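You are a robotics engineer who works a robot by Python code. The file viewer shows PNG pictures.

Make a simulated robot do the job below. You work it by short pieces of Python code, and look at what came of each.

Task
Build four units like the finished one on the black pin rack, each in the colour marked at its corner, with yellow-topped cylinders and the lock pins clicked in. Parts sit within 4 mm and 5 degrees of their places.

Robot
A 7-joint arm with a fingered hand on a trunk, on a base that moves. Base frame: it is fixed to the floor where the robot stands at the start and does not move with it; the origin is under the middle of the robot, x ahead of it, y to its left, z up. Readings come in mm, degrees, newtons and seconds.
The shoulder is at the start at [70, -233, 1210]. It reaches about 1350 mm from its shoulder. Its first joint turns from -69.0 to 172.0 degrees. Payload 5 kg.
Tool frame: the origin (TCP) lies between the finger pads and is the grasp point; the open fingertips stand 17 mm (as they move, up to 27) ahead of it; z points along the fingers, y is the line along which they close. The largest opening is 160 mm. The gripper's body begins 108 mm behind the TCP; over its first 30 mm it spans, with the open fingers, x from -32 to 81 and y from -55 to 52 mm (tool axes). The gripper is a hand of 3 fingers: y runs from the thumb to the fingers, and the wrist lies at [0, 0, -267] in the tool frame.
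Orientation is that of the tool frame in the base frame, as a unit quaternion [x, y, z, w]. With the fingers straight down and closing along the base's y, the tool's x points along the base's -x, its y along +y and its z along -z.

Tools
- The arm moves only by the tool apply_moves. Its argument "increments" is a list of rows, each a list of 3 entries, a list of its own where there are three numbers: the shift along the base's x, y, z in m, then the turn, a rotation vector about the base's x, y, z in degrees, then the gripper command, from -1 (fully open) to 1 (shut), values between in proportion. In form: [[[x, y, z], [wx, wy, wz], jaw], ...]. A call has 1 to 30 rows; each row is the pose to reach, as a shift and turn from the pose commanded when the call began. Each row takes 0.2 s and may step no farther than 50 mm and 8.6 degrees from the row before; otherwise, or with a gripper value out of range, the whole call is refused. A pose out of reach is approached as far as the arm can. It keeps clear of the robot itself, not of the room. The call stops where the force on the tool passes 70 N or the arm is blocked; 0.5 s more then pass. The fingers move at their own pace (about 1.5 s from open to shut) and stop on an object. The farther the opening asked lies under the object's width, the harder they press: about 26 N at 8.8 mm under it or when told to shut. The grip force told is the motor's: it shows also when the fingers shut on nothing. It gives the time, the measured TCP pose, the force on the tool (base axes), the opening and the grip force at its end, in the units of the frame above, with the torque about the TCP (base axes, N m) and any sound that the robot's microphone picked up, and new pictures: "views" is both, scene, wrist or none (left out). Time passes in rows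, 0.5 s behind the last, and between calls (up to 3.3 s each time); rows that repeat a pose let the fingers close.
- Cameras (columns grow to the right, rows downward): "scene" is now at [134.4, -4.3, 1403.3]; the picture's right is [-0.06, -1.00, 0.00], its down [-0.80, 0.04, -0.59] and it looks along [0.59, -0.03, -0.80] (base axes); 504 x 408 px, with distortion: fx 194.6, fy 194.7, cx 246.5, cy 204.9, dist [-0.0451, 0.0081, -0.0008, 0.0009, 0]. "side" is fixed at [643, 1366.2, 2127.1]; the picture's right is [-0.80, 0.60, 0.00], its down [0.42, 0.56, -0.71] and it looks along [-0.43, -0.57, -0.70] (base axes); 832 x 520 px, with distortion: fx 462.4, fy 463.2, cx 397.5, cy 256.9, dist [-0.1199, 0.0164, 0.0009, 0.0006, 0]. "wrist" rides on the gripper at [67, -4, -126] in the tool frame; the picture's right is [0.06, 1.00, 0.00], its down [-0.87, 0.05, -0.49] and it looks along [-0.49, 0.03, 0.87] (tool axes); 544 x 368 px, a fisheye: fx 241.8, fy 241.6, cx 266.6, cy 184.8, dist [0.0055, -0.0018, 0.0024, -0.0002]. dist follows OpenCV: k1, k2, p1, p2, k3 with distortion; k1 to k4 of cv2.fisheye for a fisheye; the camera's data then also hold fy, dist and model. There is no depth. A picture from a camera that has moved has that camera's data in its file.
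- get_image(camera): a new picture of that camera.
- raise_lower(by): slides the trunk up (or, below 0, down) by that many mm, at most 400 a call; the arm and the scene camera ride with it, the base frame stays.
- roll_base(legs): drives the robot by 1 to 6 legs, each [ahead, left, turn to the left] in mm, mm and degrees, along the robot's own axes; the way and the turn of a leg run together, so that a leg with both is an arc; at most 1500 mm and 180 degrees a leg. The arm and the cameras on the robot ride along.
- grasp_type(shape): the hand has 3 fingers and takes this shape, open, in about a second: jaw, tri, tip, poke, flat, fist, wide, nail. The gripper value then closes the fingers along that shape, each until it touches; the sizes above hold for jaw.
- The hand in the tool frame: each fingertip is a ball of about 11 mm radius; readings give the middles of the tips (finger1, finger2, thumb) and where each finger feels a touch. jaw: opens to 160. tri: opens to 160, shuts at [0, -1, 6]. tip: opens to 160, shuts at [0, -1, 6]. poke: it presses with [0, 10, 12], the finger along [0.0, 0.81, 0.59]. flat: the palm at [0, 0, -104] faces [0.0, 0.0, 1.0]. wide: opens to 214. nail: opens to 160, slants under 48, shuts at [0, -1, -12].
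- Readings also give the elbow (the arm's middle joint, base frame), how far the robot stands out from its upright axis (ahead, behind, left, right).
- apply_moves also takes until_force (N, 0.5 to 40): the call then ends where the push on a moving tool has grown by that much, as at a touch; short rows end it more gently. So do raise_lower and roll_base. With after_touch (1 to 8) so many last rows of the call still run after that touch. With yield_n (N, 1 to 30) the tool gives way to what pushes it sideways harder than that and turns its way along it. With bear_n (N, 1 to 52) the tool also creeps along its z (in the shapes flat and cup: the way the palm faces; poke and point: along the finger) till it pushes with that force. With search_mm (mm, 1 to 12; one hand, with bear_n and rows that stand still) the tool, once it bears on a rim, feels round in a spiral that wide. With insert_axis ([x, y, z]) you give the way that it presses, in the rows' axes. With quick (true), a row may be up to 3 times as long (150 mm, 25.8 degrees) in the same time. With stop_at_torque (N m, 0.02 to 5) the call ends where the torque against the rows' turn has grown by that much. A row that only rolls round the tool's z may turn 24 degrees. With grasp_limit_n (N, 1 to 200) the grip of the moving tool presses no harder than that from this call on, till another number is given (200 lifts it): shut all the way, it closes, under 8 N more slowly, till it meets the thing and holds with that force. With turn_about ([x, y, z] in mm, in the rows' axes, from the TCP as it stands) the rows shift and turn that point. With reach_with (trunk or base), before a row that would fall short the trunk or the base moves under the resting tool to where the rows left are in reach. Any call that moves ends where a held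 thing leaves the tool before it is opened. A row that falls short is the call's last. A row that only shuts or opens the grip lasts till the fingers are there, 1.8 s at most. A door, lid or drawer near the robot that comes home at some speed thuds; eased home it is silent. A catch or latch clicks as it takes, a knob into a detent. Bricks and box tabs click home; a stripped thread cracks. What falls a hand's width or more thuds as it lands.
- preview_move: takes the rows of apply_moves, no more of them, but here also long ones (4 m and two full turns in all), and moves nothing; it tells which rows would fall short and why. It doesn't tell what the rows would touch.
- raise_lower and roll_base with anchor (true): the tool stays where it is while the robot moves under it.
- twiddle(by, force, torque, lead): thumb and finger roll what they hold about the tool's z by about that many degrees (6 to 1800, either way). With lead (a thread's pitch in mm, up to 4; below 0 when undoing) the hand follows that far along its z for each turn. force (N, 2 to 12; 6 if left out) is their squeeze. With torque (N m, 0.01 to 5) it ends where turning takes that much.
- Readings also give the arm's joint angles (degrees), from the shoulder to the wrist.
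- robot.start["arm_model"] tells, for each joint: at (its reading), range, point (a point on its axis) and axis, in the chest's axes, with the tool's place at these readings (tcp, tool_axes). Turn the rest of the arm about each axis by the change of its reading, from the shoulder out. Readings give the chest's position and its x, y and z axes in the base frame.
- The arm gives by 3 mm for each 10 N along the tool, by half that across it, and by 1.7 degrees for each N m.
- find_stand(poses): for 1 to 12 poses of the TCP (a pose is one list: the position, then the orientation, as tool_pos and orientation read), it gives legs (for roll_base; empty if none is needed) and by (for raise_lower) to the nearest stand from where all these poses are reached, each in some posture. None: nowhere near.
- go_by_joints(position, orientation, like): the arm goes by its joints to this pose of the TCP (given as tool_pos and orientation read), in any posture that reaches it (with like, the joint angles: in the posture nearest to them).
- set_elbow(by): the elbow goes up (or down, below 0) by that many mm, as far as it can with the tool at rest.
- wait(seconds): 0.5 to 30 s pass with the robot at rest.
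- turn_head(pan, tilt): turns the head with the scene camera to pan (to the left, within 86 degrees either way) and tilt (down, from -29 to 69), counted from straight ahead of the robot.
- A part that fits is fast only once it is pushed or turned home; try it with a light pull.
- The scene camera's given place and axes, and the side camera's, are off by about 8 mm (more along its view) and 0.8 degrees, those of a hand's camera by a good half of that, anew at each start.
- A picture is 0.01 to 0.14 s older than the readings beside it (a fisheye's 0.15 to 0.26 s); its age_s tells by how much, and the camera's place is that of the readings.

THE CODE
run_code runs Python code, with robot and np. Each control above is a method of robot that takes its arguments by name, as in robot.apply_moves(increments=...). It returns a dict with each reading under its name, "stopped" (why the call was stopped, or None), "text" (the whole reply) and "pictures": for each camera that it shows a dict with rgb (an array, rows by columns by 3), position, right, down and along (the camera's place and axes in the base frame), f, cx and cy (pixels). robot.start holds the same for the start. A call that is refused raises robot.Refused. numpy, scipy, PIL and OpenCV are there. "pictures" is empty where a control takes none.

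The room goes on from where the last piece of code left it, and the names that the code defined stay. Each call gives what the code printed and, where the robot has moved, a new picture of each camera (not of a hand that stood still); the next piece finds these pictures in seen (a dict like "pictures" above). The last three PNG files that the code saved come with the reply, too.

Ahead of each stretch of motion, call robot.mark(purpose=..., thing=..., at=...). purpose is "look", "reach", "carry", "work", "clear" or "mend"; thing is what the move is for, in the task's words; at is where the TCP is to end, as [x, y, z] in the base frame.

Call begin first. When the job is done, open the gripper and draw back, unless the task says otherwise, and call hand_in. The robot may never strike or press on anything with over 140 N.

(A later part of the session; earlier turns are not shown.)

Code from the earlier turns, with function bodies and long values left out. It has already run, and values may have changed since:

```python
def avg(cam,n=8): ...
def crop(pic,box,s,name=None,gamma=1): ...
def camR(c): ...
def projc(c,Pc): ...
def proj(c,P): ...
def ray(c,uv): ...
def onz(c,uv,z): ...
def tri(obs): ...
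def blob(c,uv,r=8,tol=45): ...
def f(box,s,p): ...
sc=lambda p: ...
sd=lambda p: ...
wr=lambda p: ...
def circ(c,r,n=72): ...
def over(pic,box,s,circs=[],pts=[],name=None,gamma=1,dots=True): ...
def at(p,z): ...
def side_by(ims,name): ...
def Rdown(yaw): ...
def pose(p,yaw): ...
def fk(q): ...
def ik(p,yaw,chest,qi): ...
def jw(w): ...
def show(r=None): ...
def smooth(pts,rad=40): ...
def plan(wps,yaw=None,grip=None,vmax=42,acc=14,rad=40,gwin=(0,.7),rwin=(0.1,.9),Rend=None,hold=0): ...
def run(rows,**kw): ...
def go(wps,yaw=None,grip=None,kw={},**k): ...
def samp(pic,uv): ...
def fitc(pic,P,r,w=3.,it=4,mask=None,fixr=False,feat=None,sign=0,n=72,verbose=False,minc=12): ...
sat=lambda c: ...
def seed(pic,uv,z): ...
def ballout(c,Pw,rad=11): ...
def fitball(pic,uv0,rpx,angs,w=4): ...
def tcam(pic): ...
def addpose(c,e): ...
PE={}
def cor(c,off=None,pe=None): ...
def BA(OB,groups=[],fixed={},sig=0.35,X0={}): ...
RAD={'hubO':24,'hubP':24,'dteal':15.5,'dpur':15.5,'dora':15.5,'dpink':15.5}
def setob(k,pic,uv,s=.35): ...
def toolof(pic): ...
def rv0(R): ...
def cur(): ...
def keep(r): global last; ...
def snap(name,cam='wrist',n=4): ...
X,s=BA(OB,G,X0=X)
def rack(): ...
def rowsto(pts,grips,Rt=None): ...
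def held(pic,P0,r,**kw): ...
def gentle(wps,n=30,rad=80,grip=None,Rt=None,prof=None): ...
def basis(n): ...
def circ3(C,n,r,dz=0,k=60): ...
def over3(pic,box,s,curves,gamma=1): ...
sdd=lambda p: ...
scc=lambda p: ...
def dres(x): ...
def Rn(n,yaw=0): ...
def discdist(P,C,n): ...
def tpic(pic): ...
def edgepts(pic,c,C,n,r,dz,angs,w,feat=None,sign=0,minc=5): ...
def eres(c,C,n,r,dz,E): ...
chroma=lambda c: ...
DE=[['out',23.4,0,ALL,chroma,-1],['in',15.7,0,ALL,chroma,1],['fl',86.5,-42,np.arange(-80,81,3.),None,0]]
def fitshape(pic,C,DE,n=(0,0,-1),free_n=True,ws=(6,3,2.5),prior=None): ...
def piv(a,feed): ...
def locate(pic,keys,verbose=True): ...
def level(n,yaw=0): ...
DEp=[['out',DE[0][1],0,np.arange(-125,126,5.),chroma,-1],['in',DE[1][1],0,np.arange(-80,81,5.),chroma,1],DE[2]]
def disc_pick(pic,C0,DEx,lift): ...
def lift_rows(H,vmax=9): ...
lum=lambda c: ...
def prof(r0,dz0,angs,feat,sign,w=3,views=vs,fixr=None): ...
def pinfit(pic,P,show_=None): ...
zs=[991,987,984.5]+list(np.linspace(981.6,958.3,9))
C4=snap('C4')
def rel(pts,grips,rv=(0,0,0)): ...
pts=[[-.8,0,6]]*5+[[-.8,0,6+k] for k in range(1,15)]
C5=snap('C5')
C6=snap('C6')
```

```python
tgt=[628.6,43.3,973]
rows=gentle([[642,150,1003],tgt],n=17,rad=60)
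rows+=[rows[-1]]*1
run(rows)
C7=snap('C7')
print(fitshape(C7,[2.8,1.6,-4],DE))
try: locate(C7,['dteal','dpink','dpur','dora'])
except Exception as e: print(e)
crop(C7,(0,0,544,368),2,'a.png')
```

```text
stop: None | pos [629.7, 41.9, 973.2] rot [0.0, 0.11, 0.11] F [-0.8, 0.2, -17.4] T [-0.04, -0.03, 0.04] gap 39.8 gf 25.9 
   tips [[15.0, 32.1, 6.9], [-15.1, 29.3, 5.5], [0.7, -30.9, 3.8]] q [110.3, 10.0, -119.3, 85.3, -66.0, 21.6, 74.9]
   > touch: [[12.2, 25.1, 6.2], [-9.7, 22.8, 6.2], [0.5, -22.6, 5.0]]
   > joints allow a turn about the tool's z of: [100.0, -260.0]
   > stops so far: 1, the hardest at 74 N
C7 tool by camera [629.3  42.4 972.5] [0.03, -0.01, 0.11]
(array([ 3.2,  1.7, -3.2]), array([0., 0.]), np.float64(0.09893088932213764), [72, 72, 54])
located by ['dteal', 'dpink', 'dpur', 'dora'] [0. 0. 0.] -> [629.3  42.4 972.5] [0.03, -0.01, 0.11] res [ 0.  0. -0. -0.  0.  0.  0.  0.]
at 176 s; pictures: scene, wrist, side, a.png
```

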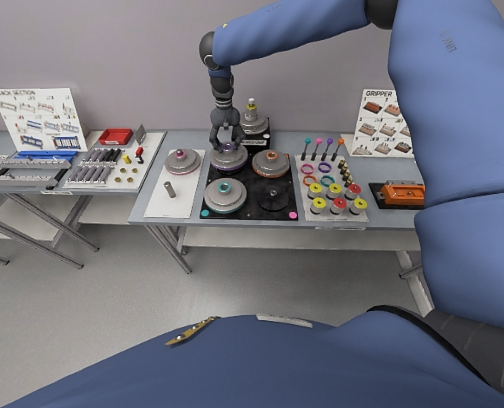

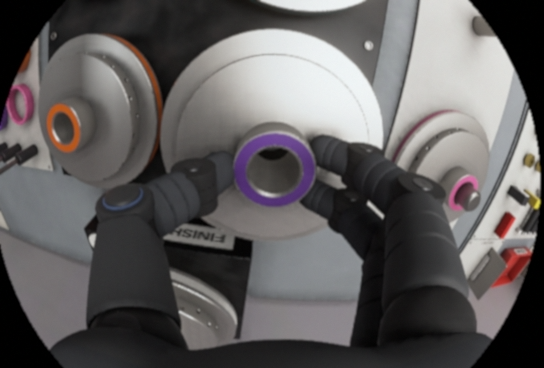

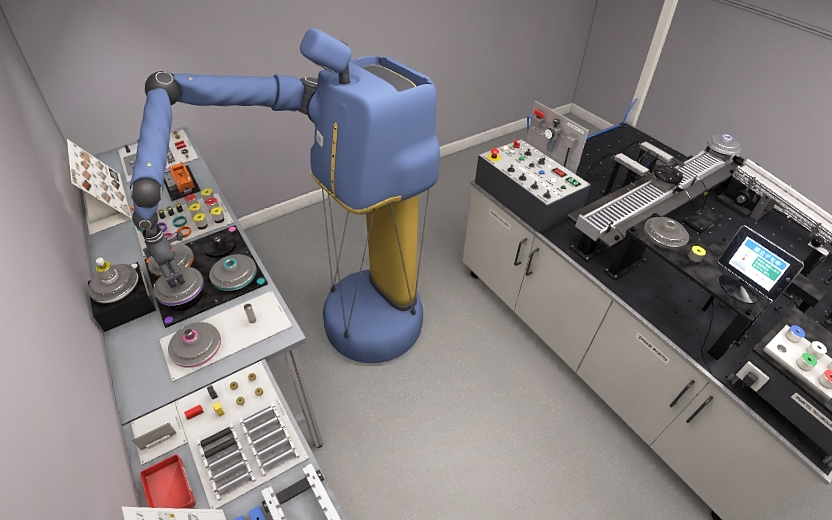

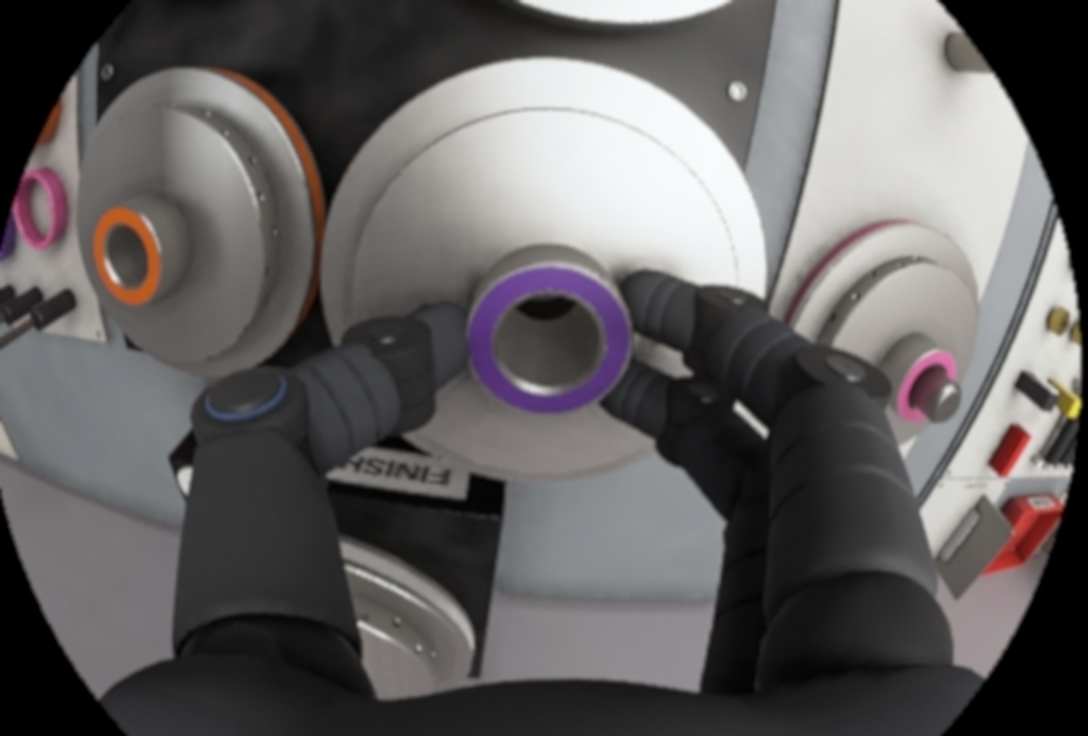

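```python
run(rel([[0,0,z] for z in np.linspace(-4,-47,10)],1),until_force=14)
C8=snap('C8')
print(fitshape(C8,[3.2,1.7,-3.2],DE))
crop(C8,(0,0,544,368),2,'a.png')
```

```text
stop: None | pos [628.5, 40.1, 931.5] rot [0.23, 0.11, 0.11] F [1.9, -2.6, -5.1] T [0.04, -0.04, 0.0] gap 39.7 gf 26.2 
   tips [[14.9, 32.6, 5.7], [-15.1, 29.3, 5.5], [-0.3, -30.8, 5.1]] q [107.4, 9.8, -120.3, 84.7, -64.2, 19.2, 75.0]
   > touch: [[12.2, 25.1, 6.4], [-9.2, 22.0, 6.2], [0.6, -21.9, 5.1]]
   > joints allow a turn about the tool's z of: [100.0, -260.0]
   > stops so far: 1, the hardest at 74 N
C8 tool by camera [628.9  41.4 931.4] [0.23, 0.04, 0.1]
(array([ 3.1,  1.3, -3.3]), array([-0.,  0.]), np.float64(0.11957681038300563), [72, 72, 54])
at 179 s; pictures: scene, wrist, side, a.png
```

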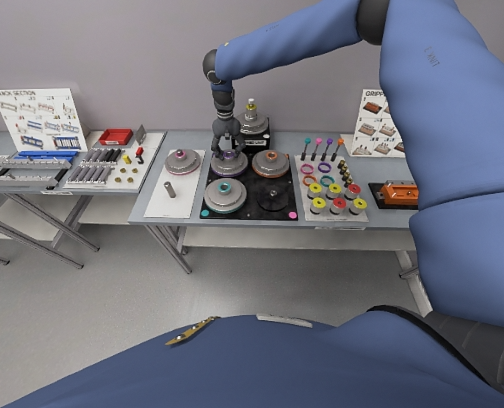

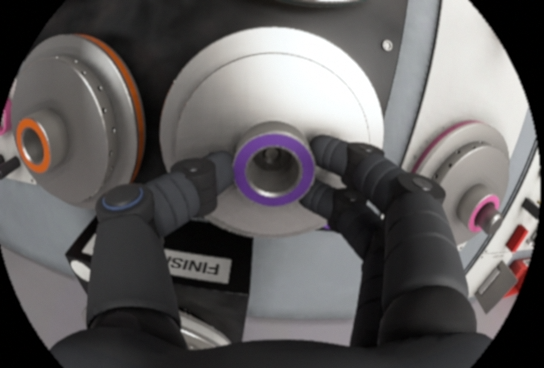

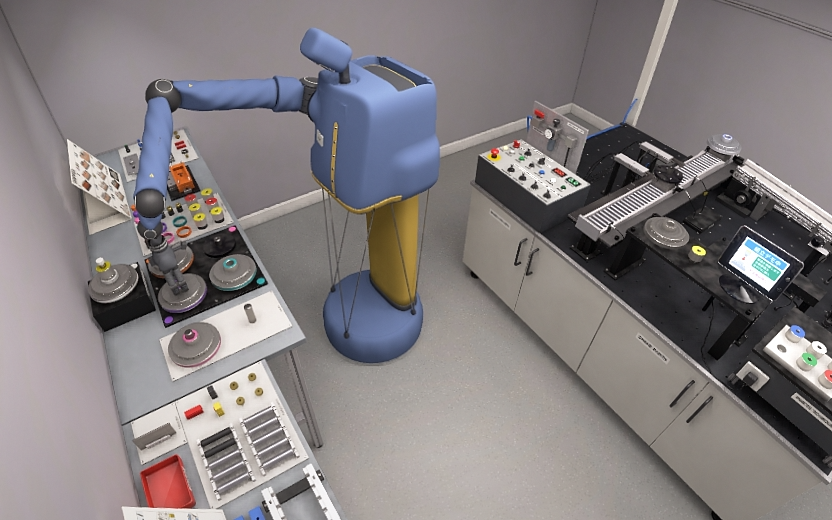

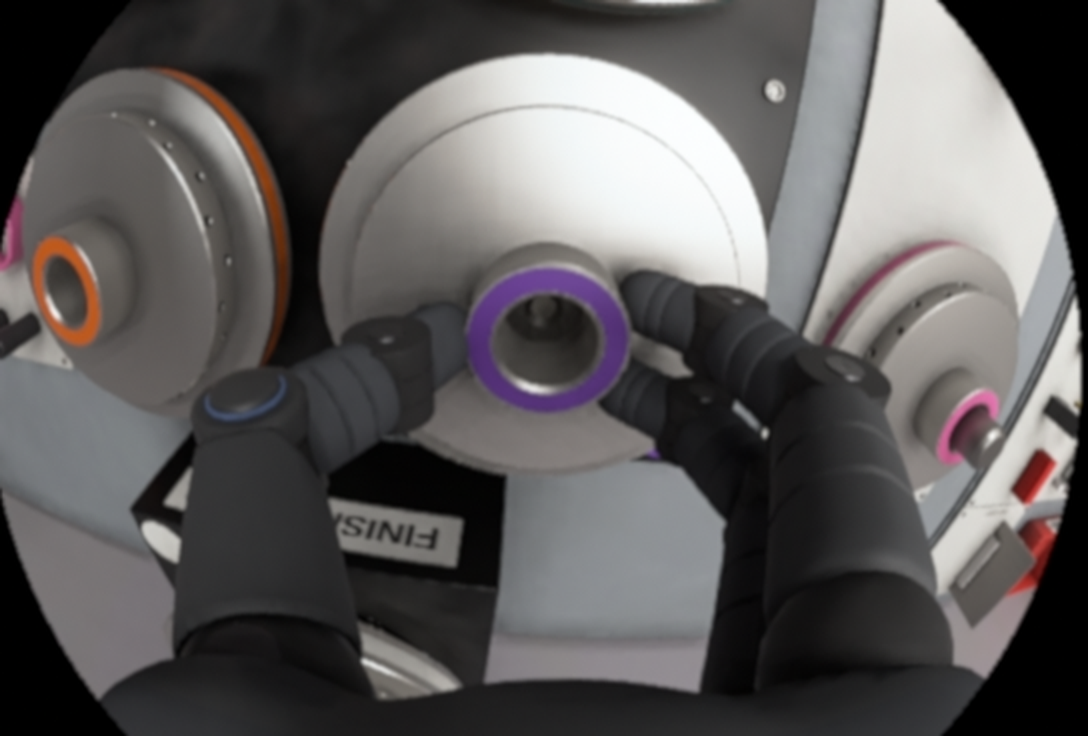

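```python
robot.mark(purpose='clear',thing='purple disc',at=[629,42,975])
run(rel([[0,0,0],[0,0,2]],[jw(70),jw(70)]))
robot.mark(purpose='reach',thing='pink disc',at=[668.7,271.5,909])
go([[629,41.5,985],[660,230,990],[668.7,271.3,980],[668.7,271.3,938]],yaw=0,grip=jw(38),gwin=(.2,.7),rad=35,hold=1)
C9=snap('C9')
print(fitshape(C9,[1.3,1,23],DEp))
crop(C9,(0,0,544,368),2,'a.png')
```

```text
stop: None | pos [628.4, 40.7, 928.6] rot [0.34, 0.11, 0.11] F [-0.1, -0.4, 0.1] T [0.04, 0.0, 0.02] gap 69.9 gf 0.1 
   tips [[14.5, 45.4, 6.8], [-15.0, 45.8, 5.4], [0.2, -47.4, 5.7]] q [107.1, 9.8, -120.2, 84.5, -64.2, 19.2, 74.9]
   > touch: [[13.7, 46.3, 19.8], -, -]
   > joints allow a turn about the tool's z of: [100.0, -260.0]
   > stops so far: 1, the hardest at 74 N
stop: None | pos [669.8, 270.1, 937.5] rot [-0.34, -0.11, 0.11] F [-0.1, 0.8, -0.2] T [0.03, 0.01, 0.03] gap 38.1 gf 0.1 
   tips [[15.4, 28.8, 5.6], [-14.5, 28.8, 6.0], [0.6, -32.1, 4.7]] q [103.3, -15.8, -122.1, 52.7, -68.2, 30.9, 71.1]
   > joints allow a turn about the tool's z of: [110.0, -260.0]
   > stops so far: 1, the hardest at 74 N
C9 tool by camera [670.  271.1 937.6] [-0.25, -0.15, 0.12]
(array([ 2.3,  0.1, 22.6]), array([-0., -0.]), np.float64(0.16100093357631856), [51, 33, 54])
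at 185 s; pictures: scene, wrist, side, a.png
```

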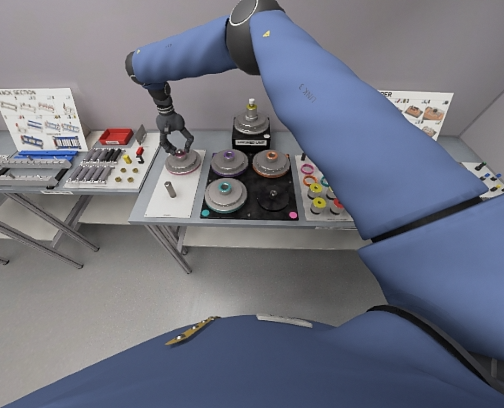

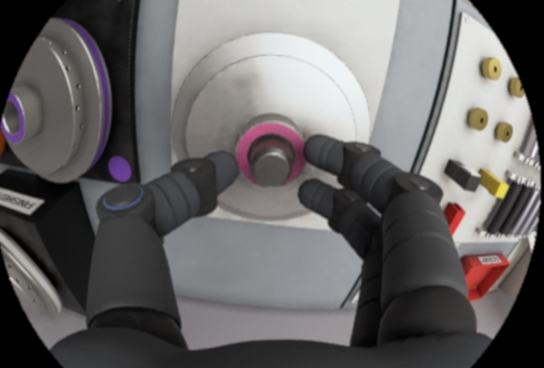

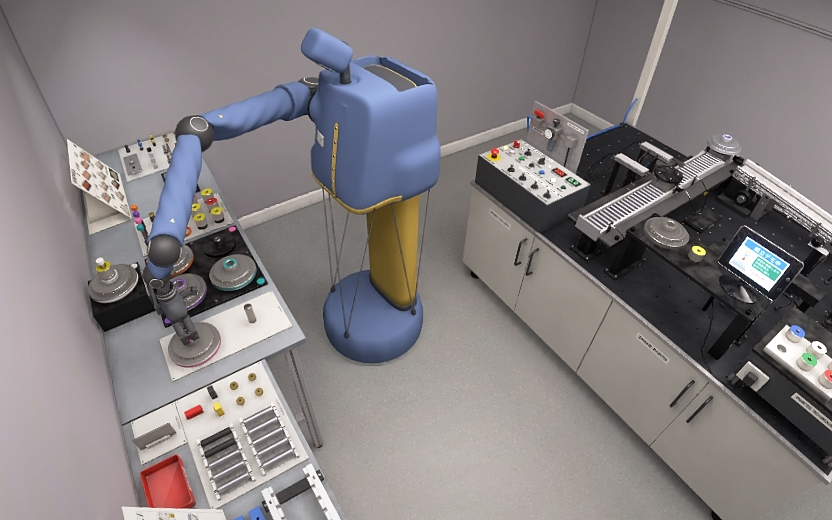

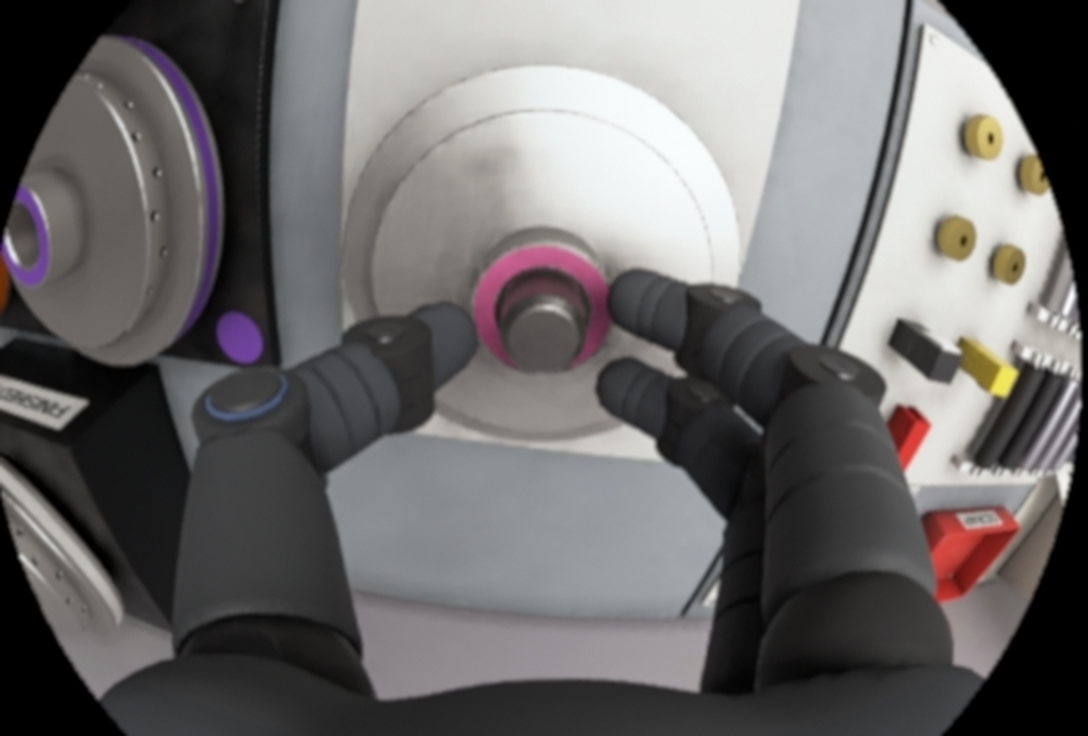

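```python
t=tpic(C9)
try:
    for r0 in (10.5,13.5):
        print(fitc(t,[2,0.5,3.1],r0,w=2,feat=lum,sign=0,minc=3,verbose=True)[:2])
except Exception as e: print(e)
over(t,(230,110,320,200),10,circs=[([2.3,.1,22.6],23.4),([2.3,.1,22.6],16.8),([2.3,.1,3.1],10.8),([2.3,.1,5.5],13.5),([2.3,.1,24],13.5)],name='a.png')
crop(C9,(230,110,320,200),10,'b.png')
```

```text
fit [0.  0.4 3.1] 11.31 n 72 med 0.43
(array([0. , 0.4, 3.1]), np.float64(11.312625501602943))
fit [ 2.6 -0.6  3.1] 13.5 n 72 med 0.29
(array([ 2.6, -0.6,  3.1]), np.float64(13.504379686953289))
at 185 s; pictures: a.png, b.png
```

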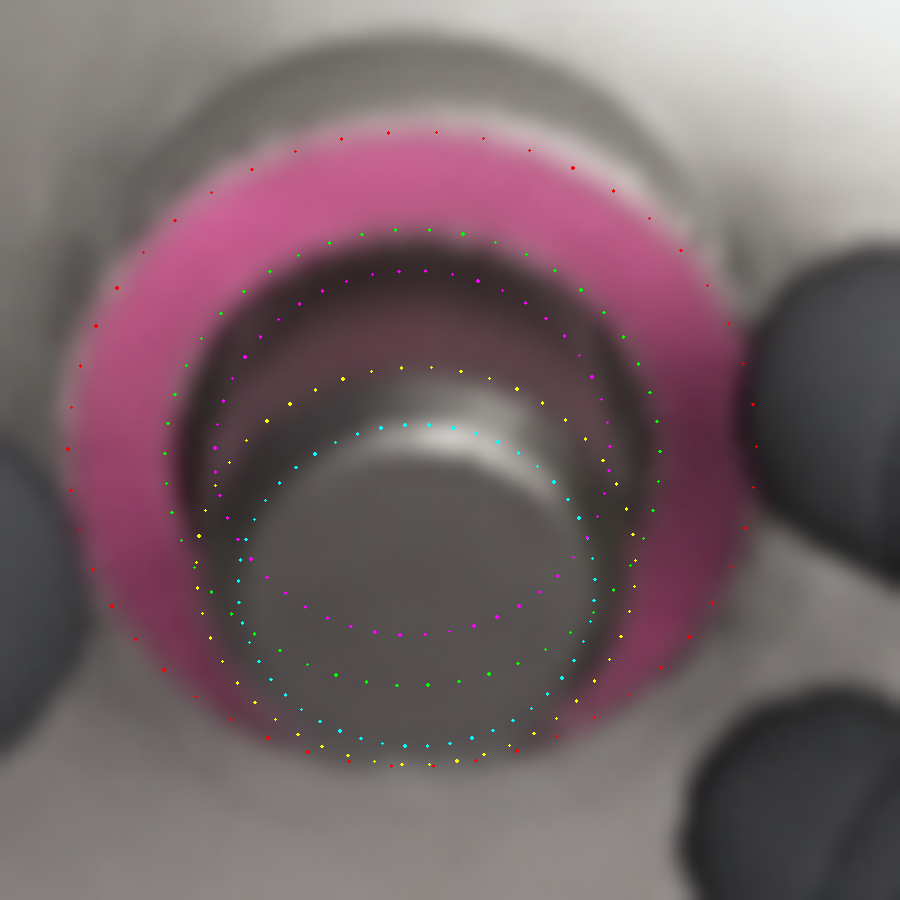

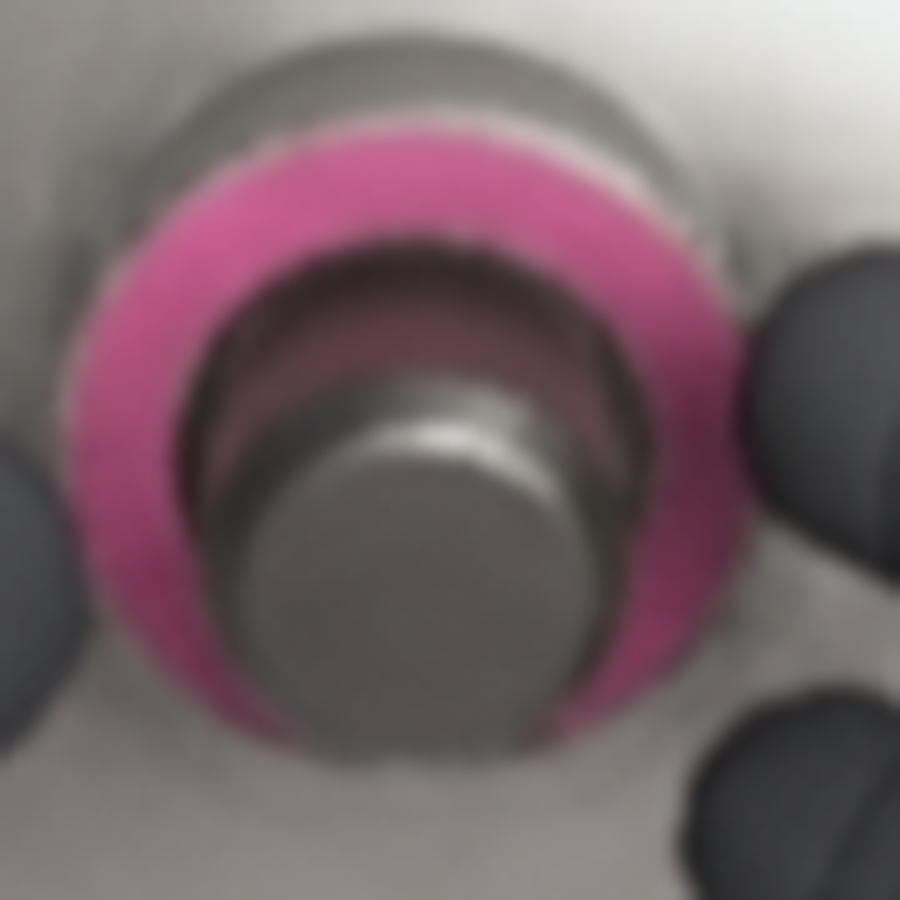

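```python
zs=[-5,-9,-11.6]+list(np.linspace(-14.5,-37.4,9))
run(rel([[-1.8,-1.0,z] for z in zs],jw(38)),until_force=38)
C10=snap('C10')
print(fitshape(C10,[1.1,1.2,-5],DEp))
crop(C10,(200,90,350,230),6,'a.png')
```

```text
stop: None | pos [669.4, 270.8, 908.9] rot [0.0, 0.0, 0.0] F [-2.7, -0.3, 19.5] T [0.1, 0.08, 0.0] gap 42.2 gf 12.6 
   tips [[14.8, 31.4, 5.6], [-15.0, 29.8, 6.3], [0.7, -32.2, 4.5]] q [100.9, -16.0, -122.5, 51.6, -67.2, 29.6, 70.9]
   > touch: [[14.0, 26.6, 9.6], [-12.8, 24.2, 7.3], [-0.1, -24.4, 7.0]]
   > joints allow a turn about the tool's z of: [110.0, -260.0]
   > stops so far: 1, the hardest at 74 N
C10 tool by camera [669.4 271.7 908.8] [0.02, -0.02, -0.0]
(array([ 1.3,  0.9, -7.1]), array([0., 0.]), np.float64(0.16593319854781755), [51, 33, 53])
at 188 s; pictures: scene, wrist, side, a.png
```

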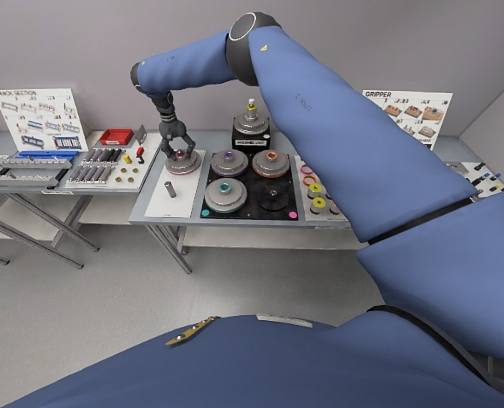

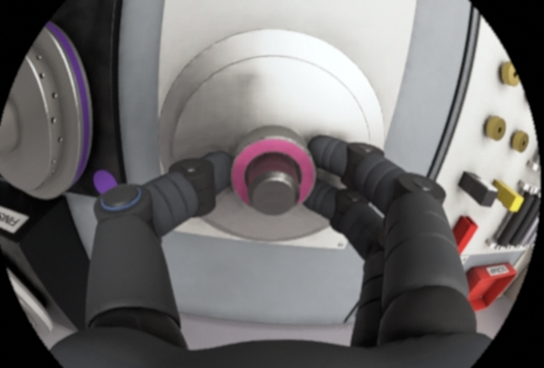

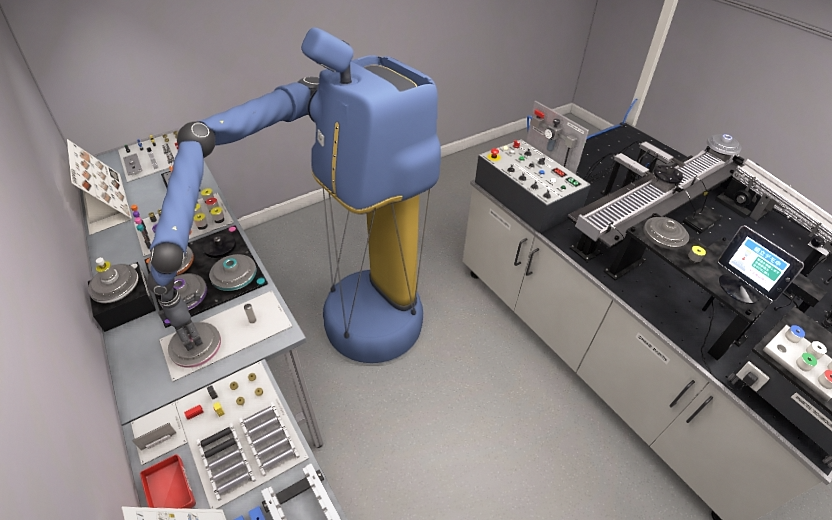

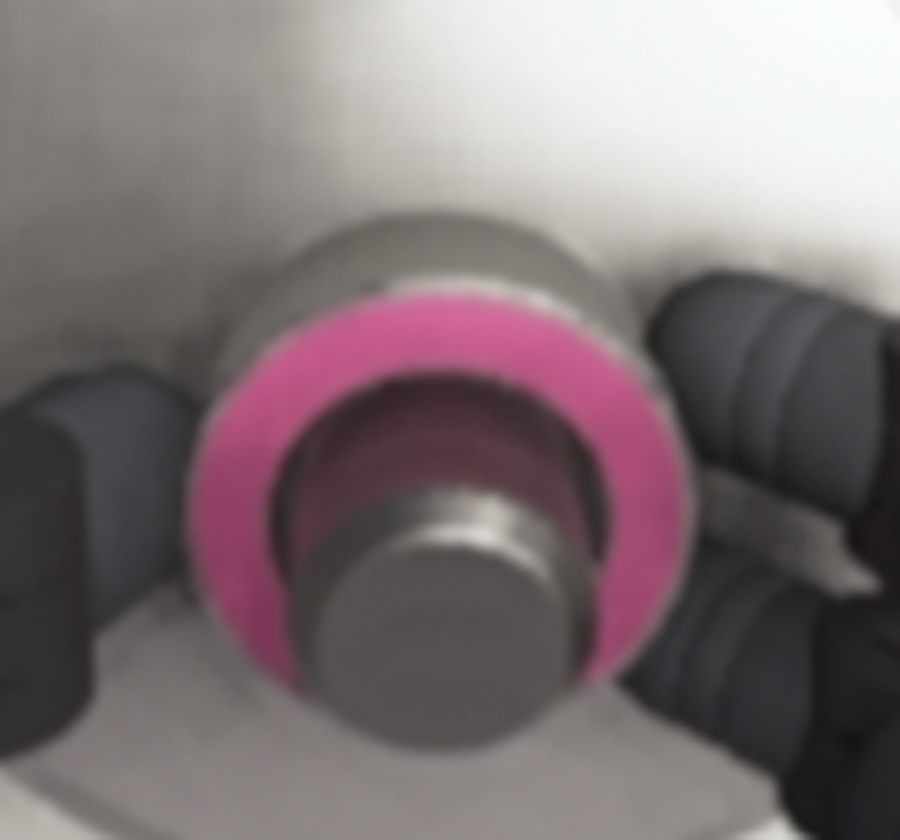

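```python
robot.mark(purpose='carry',thing='pink disc',at=[419,-134,932])
pts=[[.5,0,6]]*5+[[.5+.5*min(k/6,1),0,6+k] for k in range(1,15)]
run(rel(pts,[jw(38)]+[1]*18))
C11=snap('C11')
print(fitshape(C11,[1.5,1.2,-5],DEp))
crop(C11,(200,90,350,230),6,'a.png')
```

```text
stop: None | pos [669.7, 271.1, 914.5] rot [-0.46, -0.11, 0.11] F [0.1, -0.3, -10.7] T [-0.01, -0.01, 0.04] gap 39.0 gf 26.7 
   tips [[15.4, 30.6, 6.9], [-15.0, 29.8, 6.3], [-0.3, -31.4, 5.0]] q [101.6, -15.7, -121.9, 52.5, -67.9, 29.2, 71.1]
   > touch: [[11.6, 24.4, 7.7], [-12.5, 22.9, 6.1], [0.0, -23.0, 4.7]]
   > joints allow a turn about the tool's z of: [110.0, -260.0]
   > stops so far: 1, the hardest at 74 N
C11 tool by camera [669.3 270.9 914.6] [-0.43, -0.09, -0.0]
(array([ 1.4,  1.2, -4.7]), array([0., 0.]), np.float64(0.1226826437728594), [51, 33, 54])
at 192 s; pictures: scene, wrist, side, a.png
```

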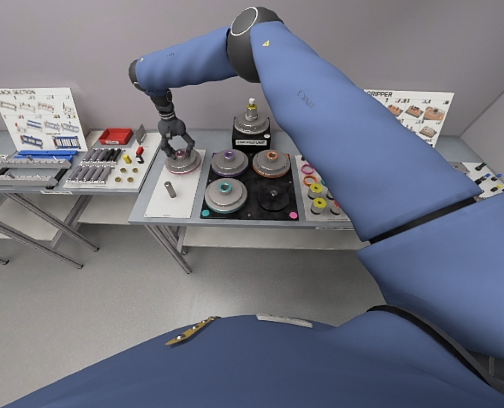

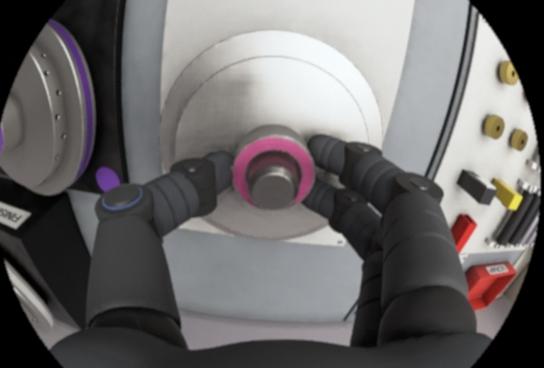

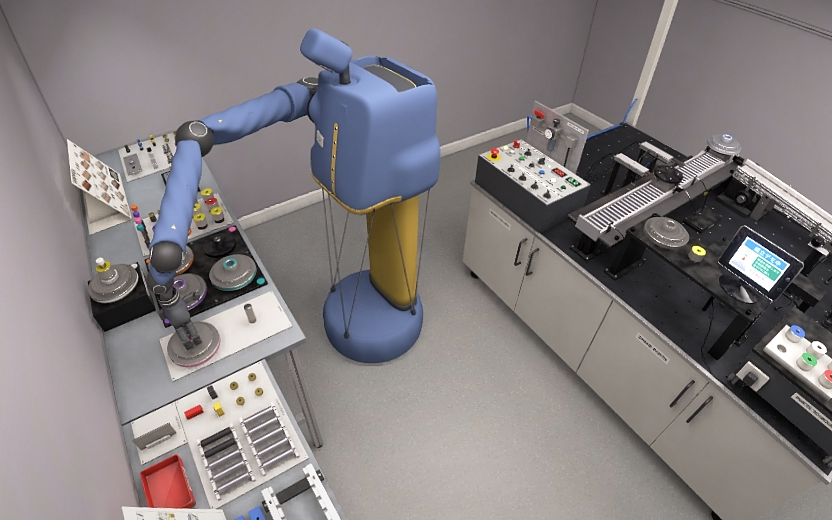

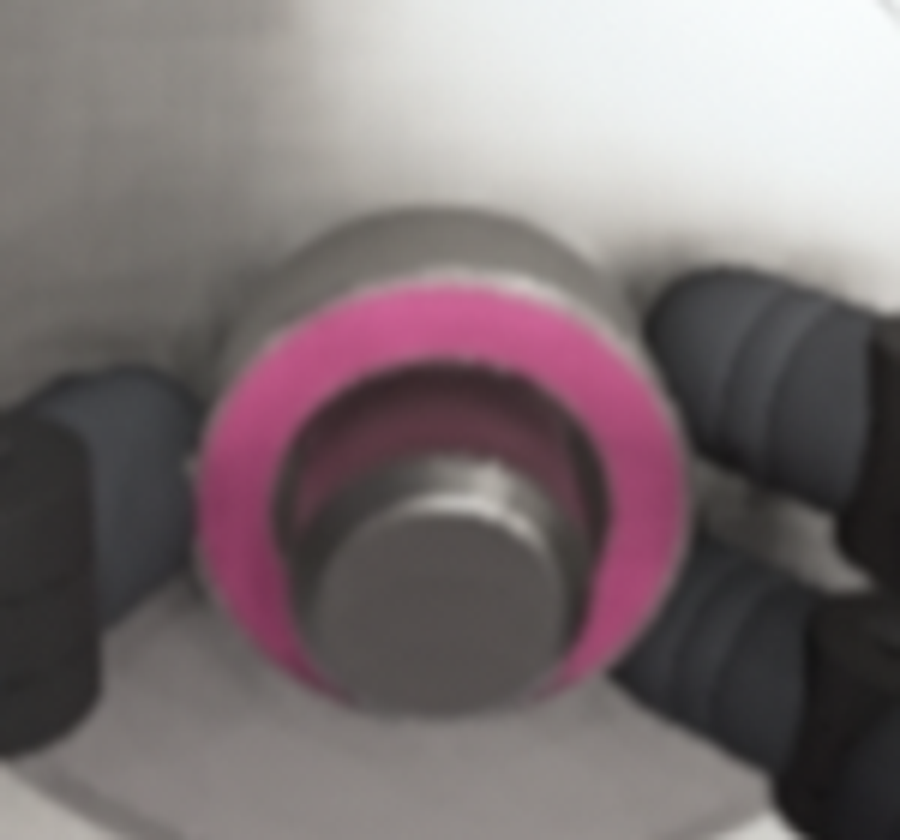

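```python
run(rel([[0,0,z] for z in [1.5,4,7.5,12,17.5,24,31,38,45,52,59,66,73,79,84,87]],1))
C12=snap('C12')
print(fitshape(C12,[1.4,1.2,-4.5],DE))
try: locate(C12,['dpur'])
except Exception as e: print(e)
crop(C12,(0,0,544,368),2,'a.png')
```

```text
stop: None | pos [668.0, 272.2, 1007.2] rot [-0.46, -0.11, 0.11] F [0.4, 0.2, -17.5] T [-0.06, 0.0, 0.02] gap 39.1 gf 26.1 
   tips [[15.4, 30.6, 6.9], [-15.0, 29.8, 6.3], [-0.3, -31.4, 5.0]] q [107.5, -15.2, -119.7, 53.4, -71.9, 33.2, 69.8]
   > touch: [[11.8, 23.8, 6.0], [-11.3, 23.7, 6.0], [-0.2, -22.7, 4.4]]
   > joints allow a turn about the tool's z of: [110.0, -270.0]
   > stops so far: 1, the hardest at 74 N
C12 tool by camera [ 668.1  270.8 1007.6] [-0.34, -0.02, 0.05]
(array([ 1.2,  1.3, -3.5]), array([0., 0.]), np.float64(0.19557555618267036), [72, 72, 54])
located by ['dpur'] [-0.2  1.3 -0.7] -> [ 667.9  272.2 1006.9] [-0.27, -0.0, 0.06] res [ 0.3 -0.1]
at 195 s; pictures: scene, wrist, side, a.png
```

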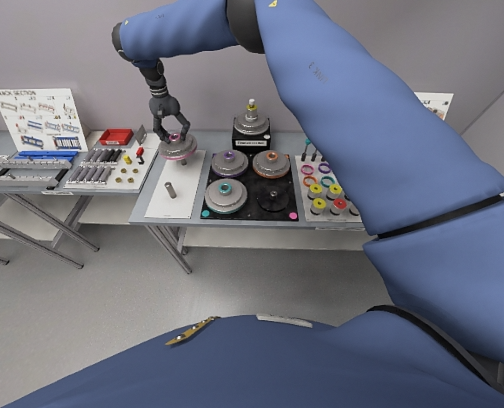

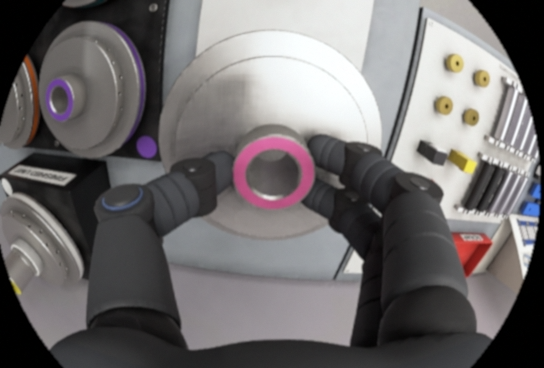

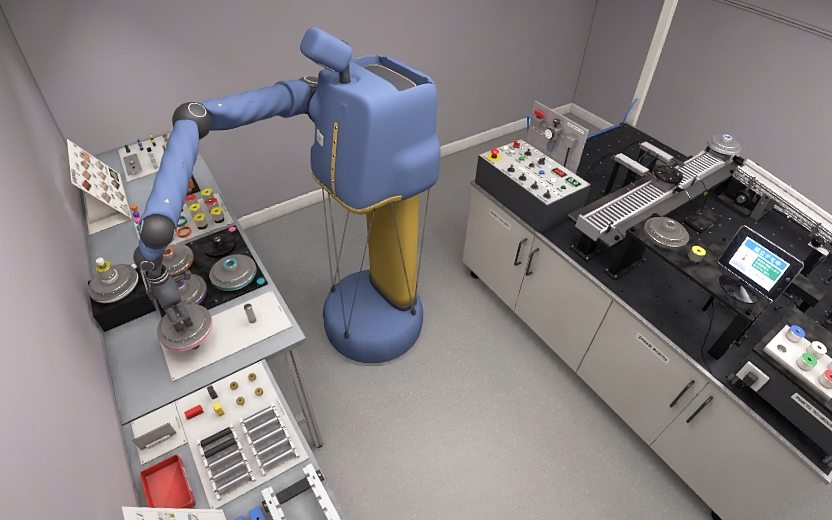

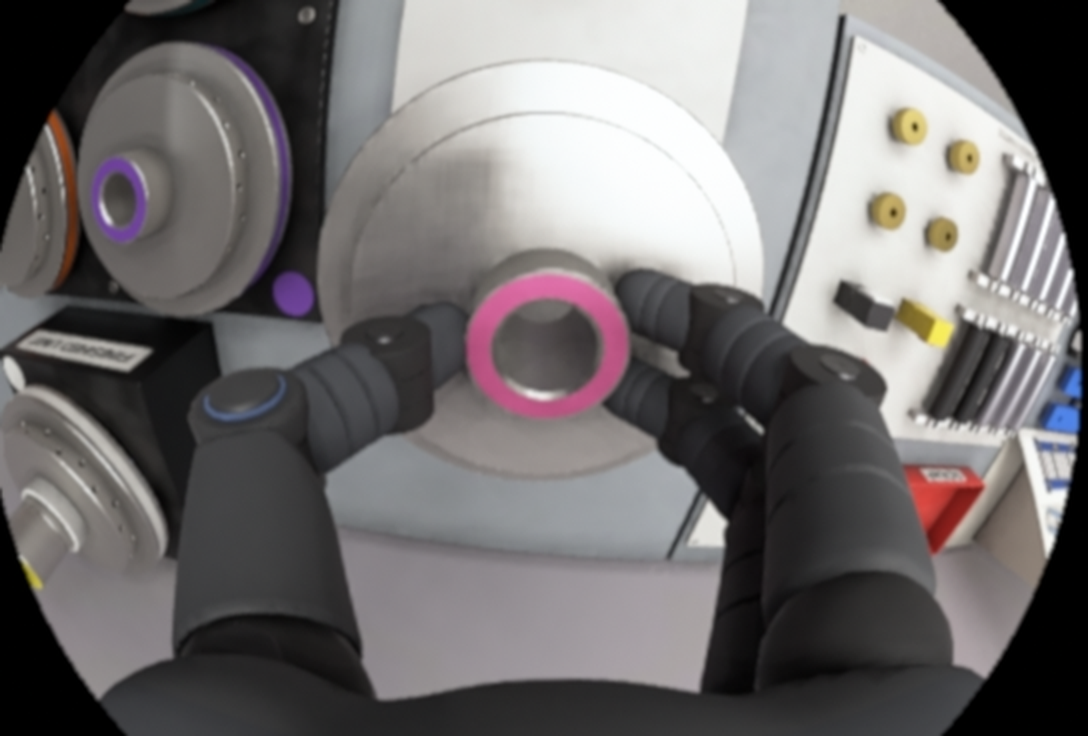

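```python
tgt=[418.9,-133.9,974]
rows=gentle([[432,-112,1007],tgt],n=24,rad=30)
rows+=[rows[-1]]*1
run(rows)
C13=snap('C13')
print(fitshape(C13,[1.2,1.3,-3.3],DE))
try: locate(C13,['dteal','dpink','dora'])
except Exception as e: print(e)
crop(C13,(0,0,544,368),2,'a.png')
```

```text
stop: None | pos [420.2, -134.4, 974.5] rot [-0.23, 0.11, 0.0] F [0.3, 0.5, -18.0] T [0.02, -0.04, -0.03] gap 39.0 gf 26.1 
   tips [[15.4, 30.6, 6.9], [-15.0, 29.8, 6.3], [-0.3, -31.4, 5.0]] q [114.5, 33.9, -117.8, 123.2, -68.2, 9.4, 86.4]
   > touch: [[12.0, 24.2, 7.0], [-12.1, 23.0, 6.1], [0.2, -23.1, 4.9]]
   > joints allow a turn about the tool's z of: [80.0, -260.0]
   > stops so far: 1, the hardest at 74 N
C13 tool by camera [ 421.2 -135.   973.9] [-0.24, 0.07, 0.04]
(array([ 1.2,  1.3, -2.2]), array([0., 0.]), np.float64(0.1366472929508174), [72, 72, 54])
located by ['dteal', 'dpink', 'dora'] [-0.   2.4 -1.3] -> [ 421.1 -132.3  972.5] [-0.15, 0.14, 0.12] res [-0.   0.1 -0.   0.   0.8 -0.4]
at 201 s; pictures: scene, wrist, side, a.png
```

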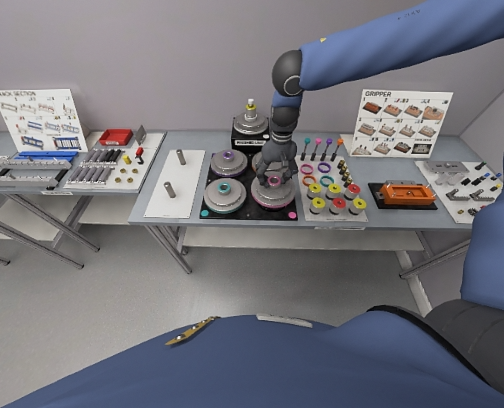

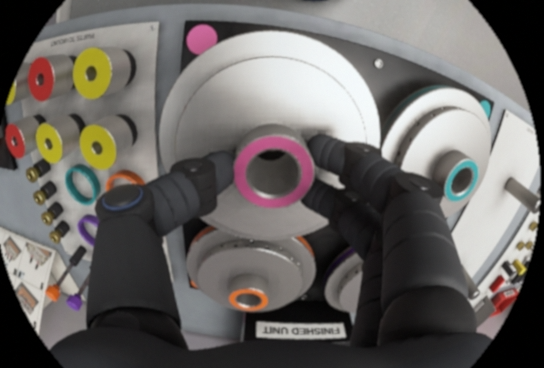

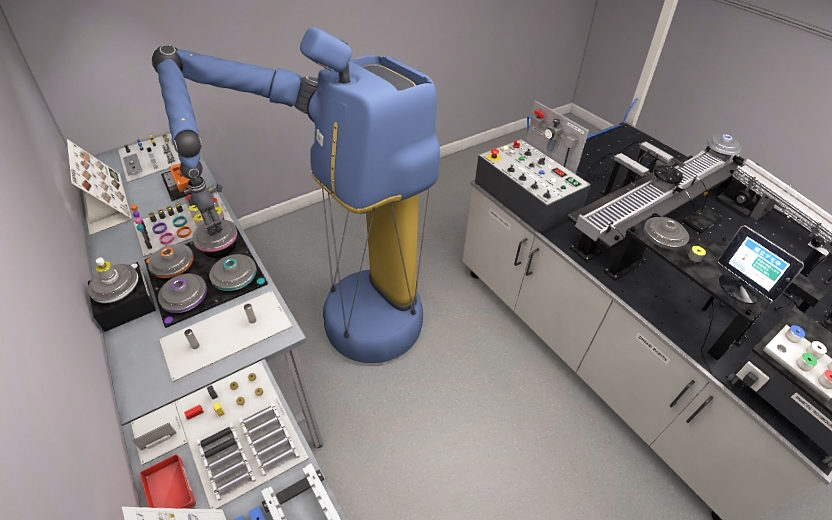

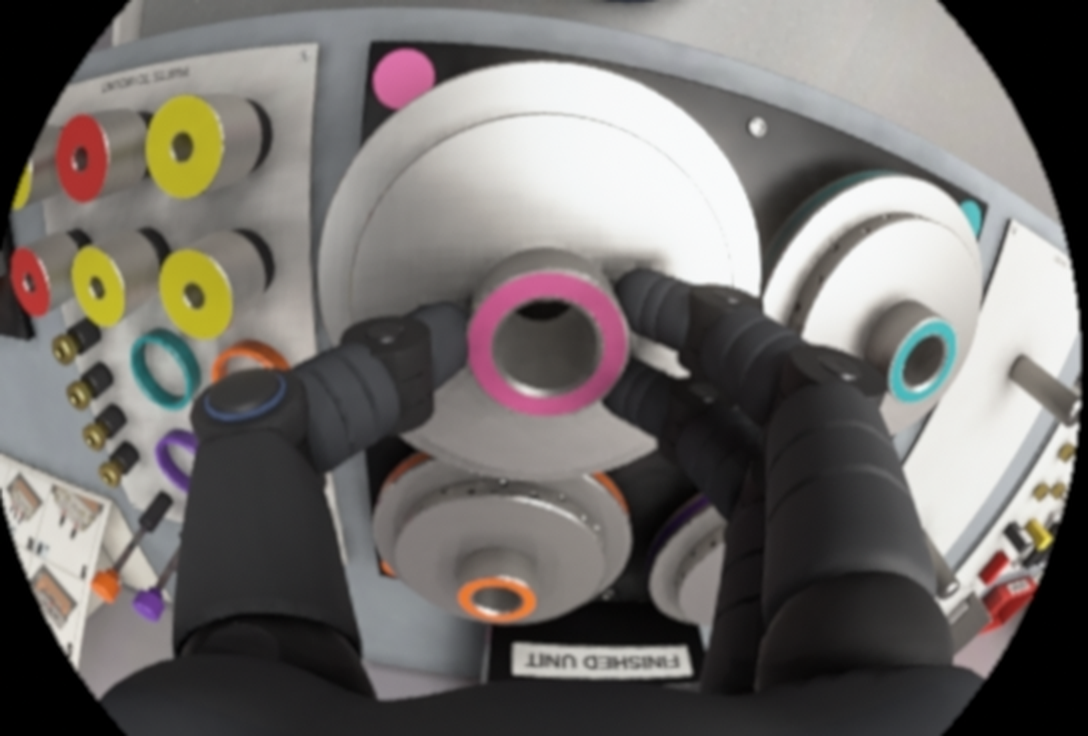

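```python
for k in ['y1','y2','y3','r1','r2']: RAD[k]=24.0
X['hT']=np.array([433.2,60.0,935.3]);X['hO']=np.array([610.4,-148.8,935.3]);X['hP']=np.array([625.8,44.6,935.3]);X['hK']=np.array([417.7,-132.6,935.3])
for k in ['hT','hO','hP','hK']: RAD[k]=23.4
PE.pop(id(C13),None)
for k in ['y1','y2','y3','r2','dpink','hT','hO']:
    P_,r_,uv=fitc(C13,X[k],RAD[k],feat=sat,sign=-1,w=3.5);print(k,P_-X[k],round(r_,2),uv)
locate(C13,['y1','y2','y3','r2','dpink','hT','hO'])
```

```text
y1 [ 1.2 -3.5  0. ] 24.13 [ 96.5 147.5]
y2 [ 0.8 -4.2  0. ] 24.16 [ 47.9 143.4]
y3 [ 1.1 -4.1  0. ] 24.2 [90.4 73.2]
r2 [ 0.6 -2.8  0. ] 24.18 [39.7 79.1]
dpink [ 0.1 -3.   0. ] 15.39 [201.1  39. ]
hT [ 0.7 -0.1  0. ] 23.14 [462.3 181.3]
hO [ 2.  -0.4  0. ] 23.71 [248.  300.1]
located by ['y1', 'y2', 'y3', 'r2', 'dpink', 'hT', 'hO'] [-0.3  1.8 -1.5] -> [ 421.  -133.1  972.4] [-0.19, 0.06, -0.05] res [ 0.1 -0.   0.1  0.3  0.6 -0.8 -0.7  0.2  0.6  0.1 -0.1 -0.1 -1.   0.1]
at 201 s; pictures: none, as the robot has not moved
```

```python
run(rel([[-1.8,-.3,z] for z in np.linspace(-3,-46,10)],1),until_force=14)
C14=snap('C14')
print(fitshape(C14,[1.2,1.3,-2.2],DE))
crop(C14,(0,0,544,368),2,'a.png')
```

```text
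stop: stopped in row 10: the force on the tool changed by as much as was asked; the commanded pose now lies on the row's line, as far along as the tool got | pos [417.2, -134.2, 933.7] rot [0.11, 0.11, 0.11] F [2.1, -2.7, -13.3] T [0.11, -0.01, 0.03] gap 38.6 gf 26.6 
   tips [[15.5, 30.4, 6.5], [-15.4, 28.5, 5.2], [-0.1, -32.6, 5.0]] q [111.3, 33.6, -119.3, 122.7, -66.4, 5.7, 85.9]
   > touch: [[12.2, 23.3, 6.9], [-12.3, 22.2, 5.4], [-0.2, -24.1, 5.1]]
   > joints allow a turn about the tool's z of: [90.0, -260.0]
   > stops so far: 1, the hardest at 74 N
   > stopped in row 10: the force on the tool changed by as much as was asked; the commanded pose now lies on the row's line, as far along as the tool got
C14 tool by camera [ 418.  -136.   933.4] [0.08, -0.04, 0.03]
(array([ 1.1,  0.3, -1.7]), array([-0.,  0.]), np.float64(0.1502932268425014), [72, 72, 54])
at 204 s; pictures: scene, wrist, side, a.png
```

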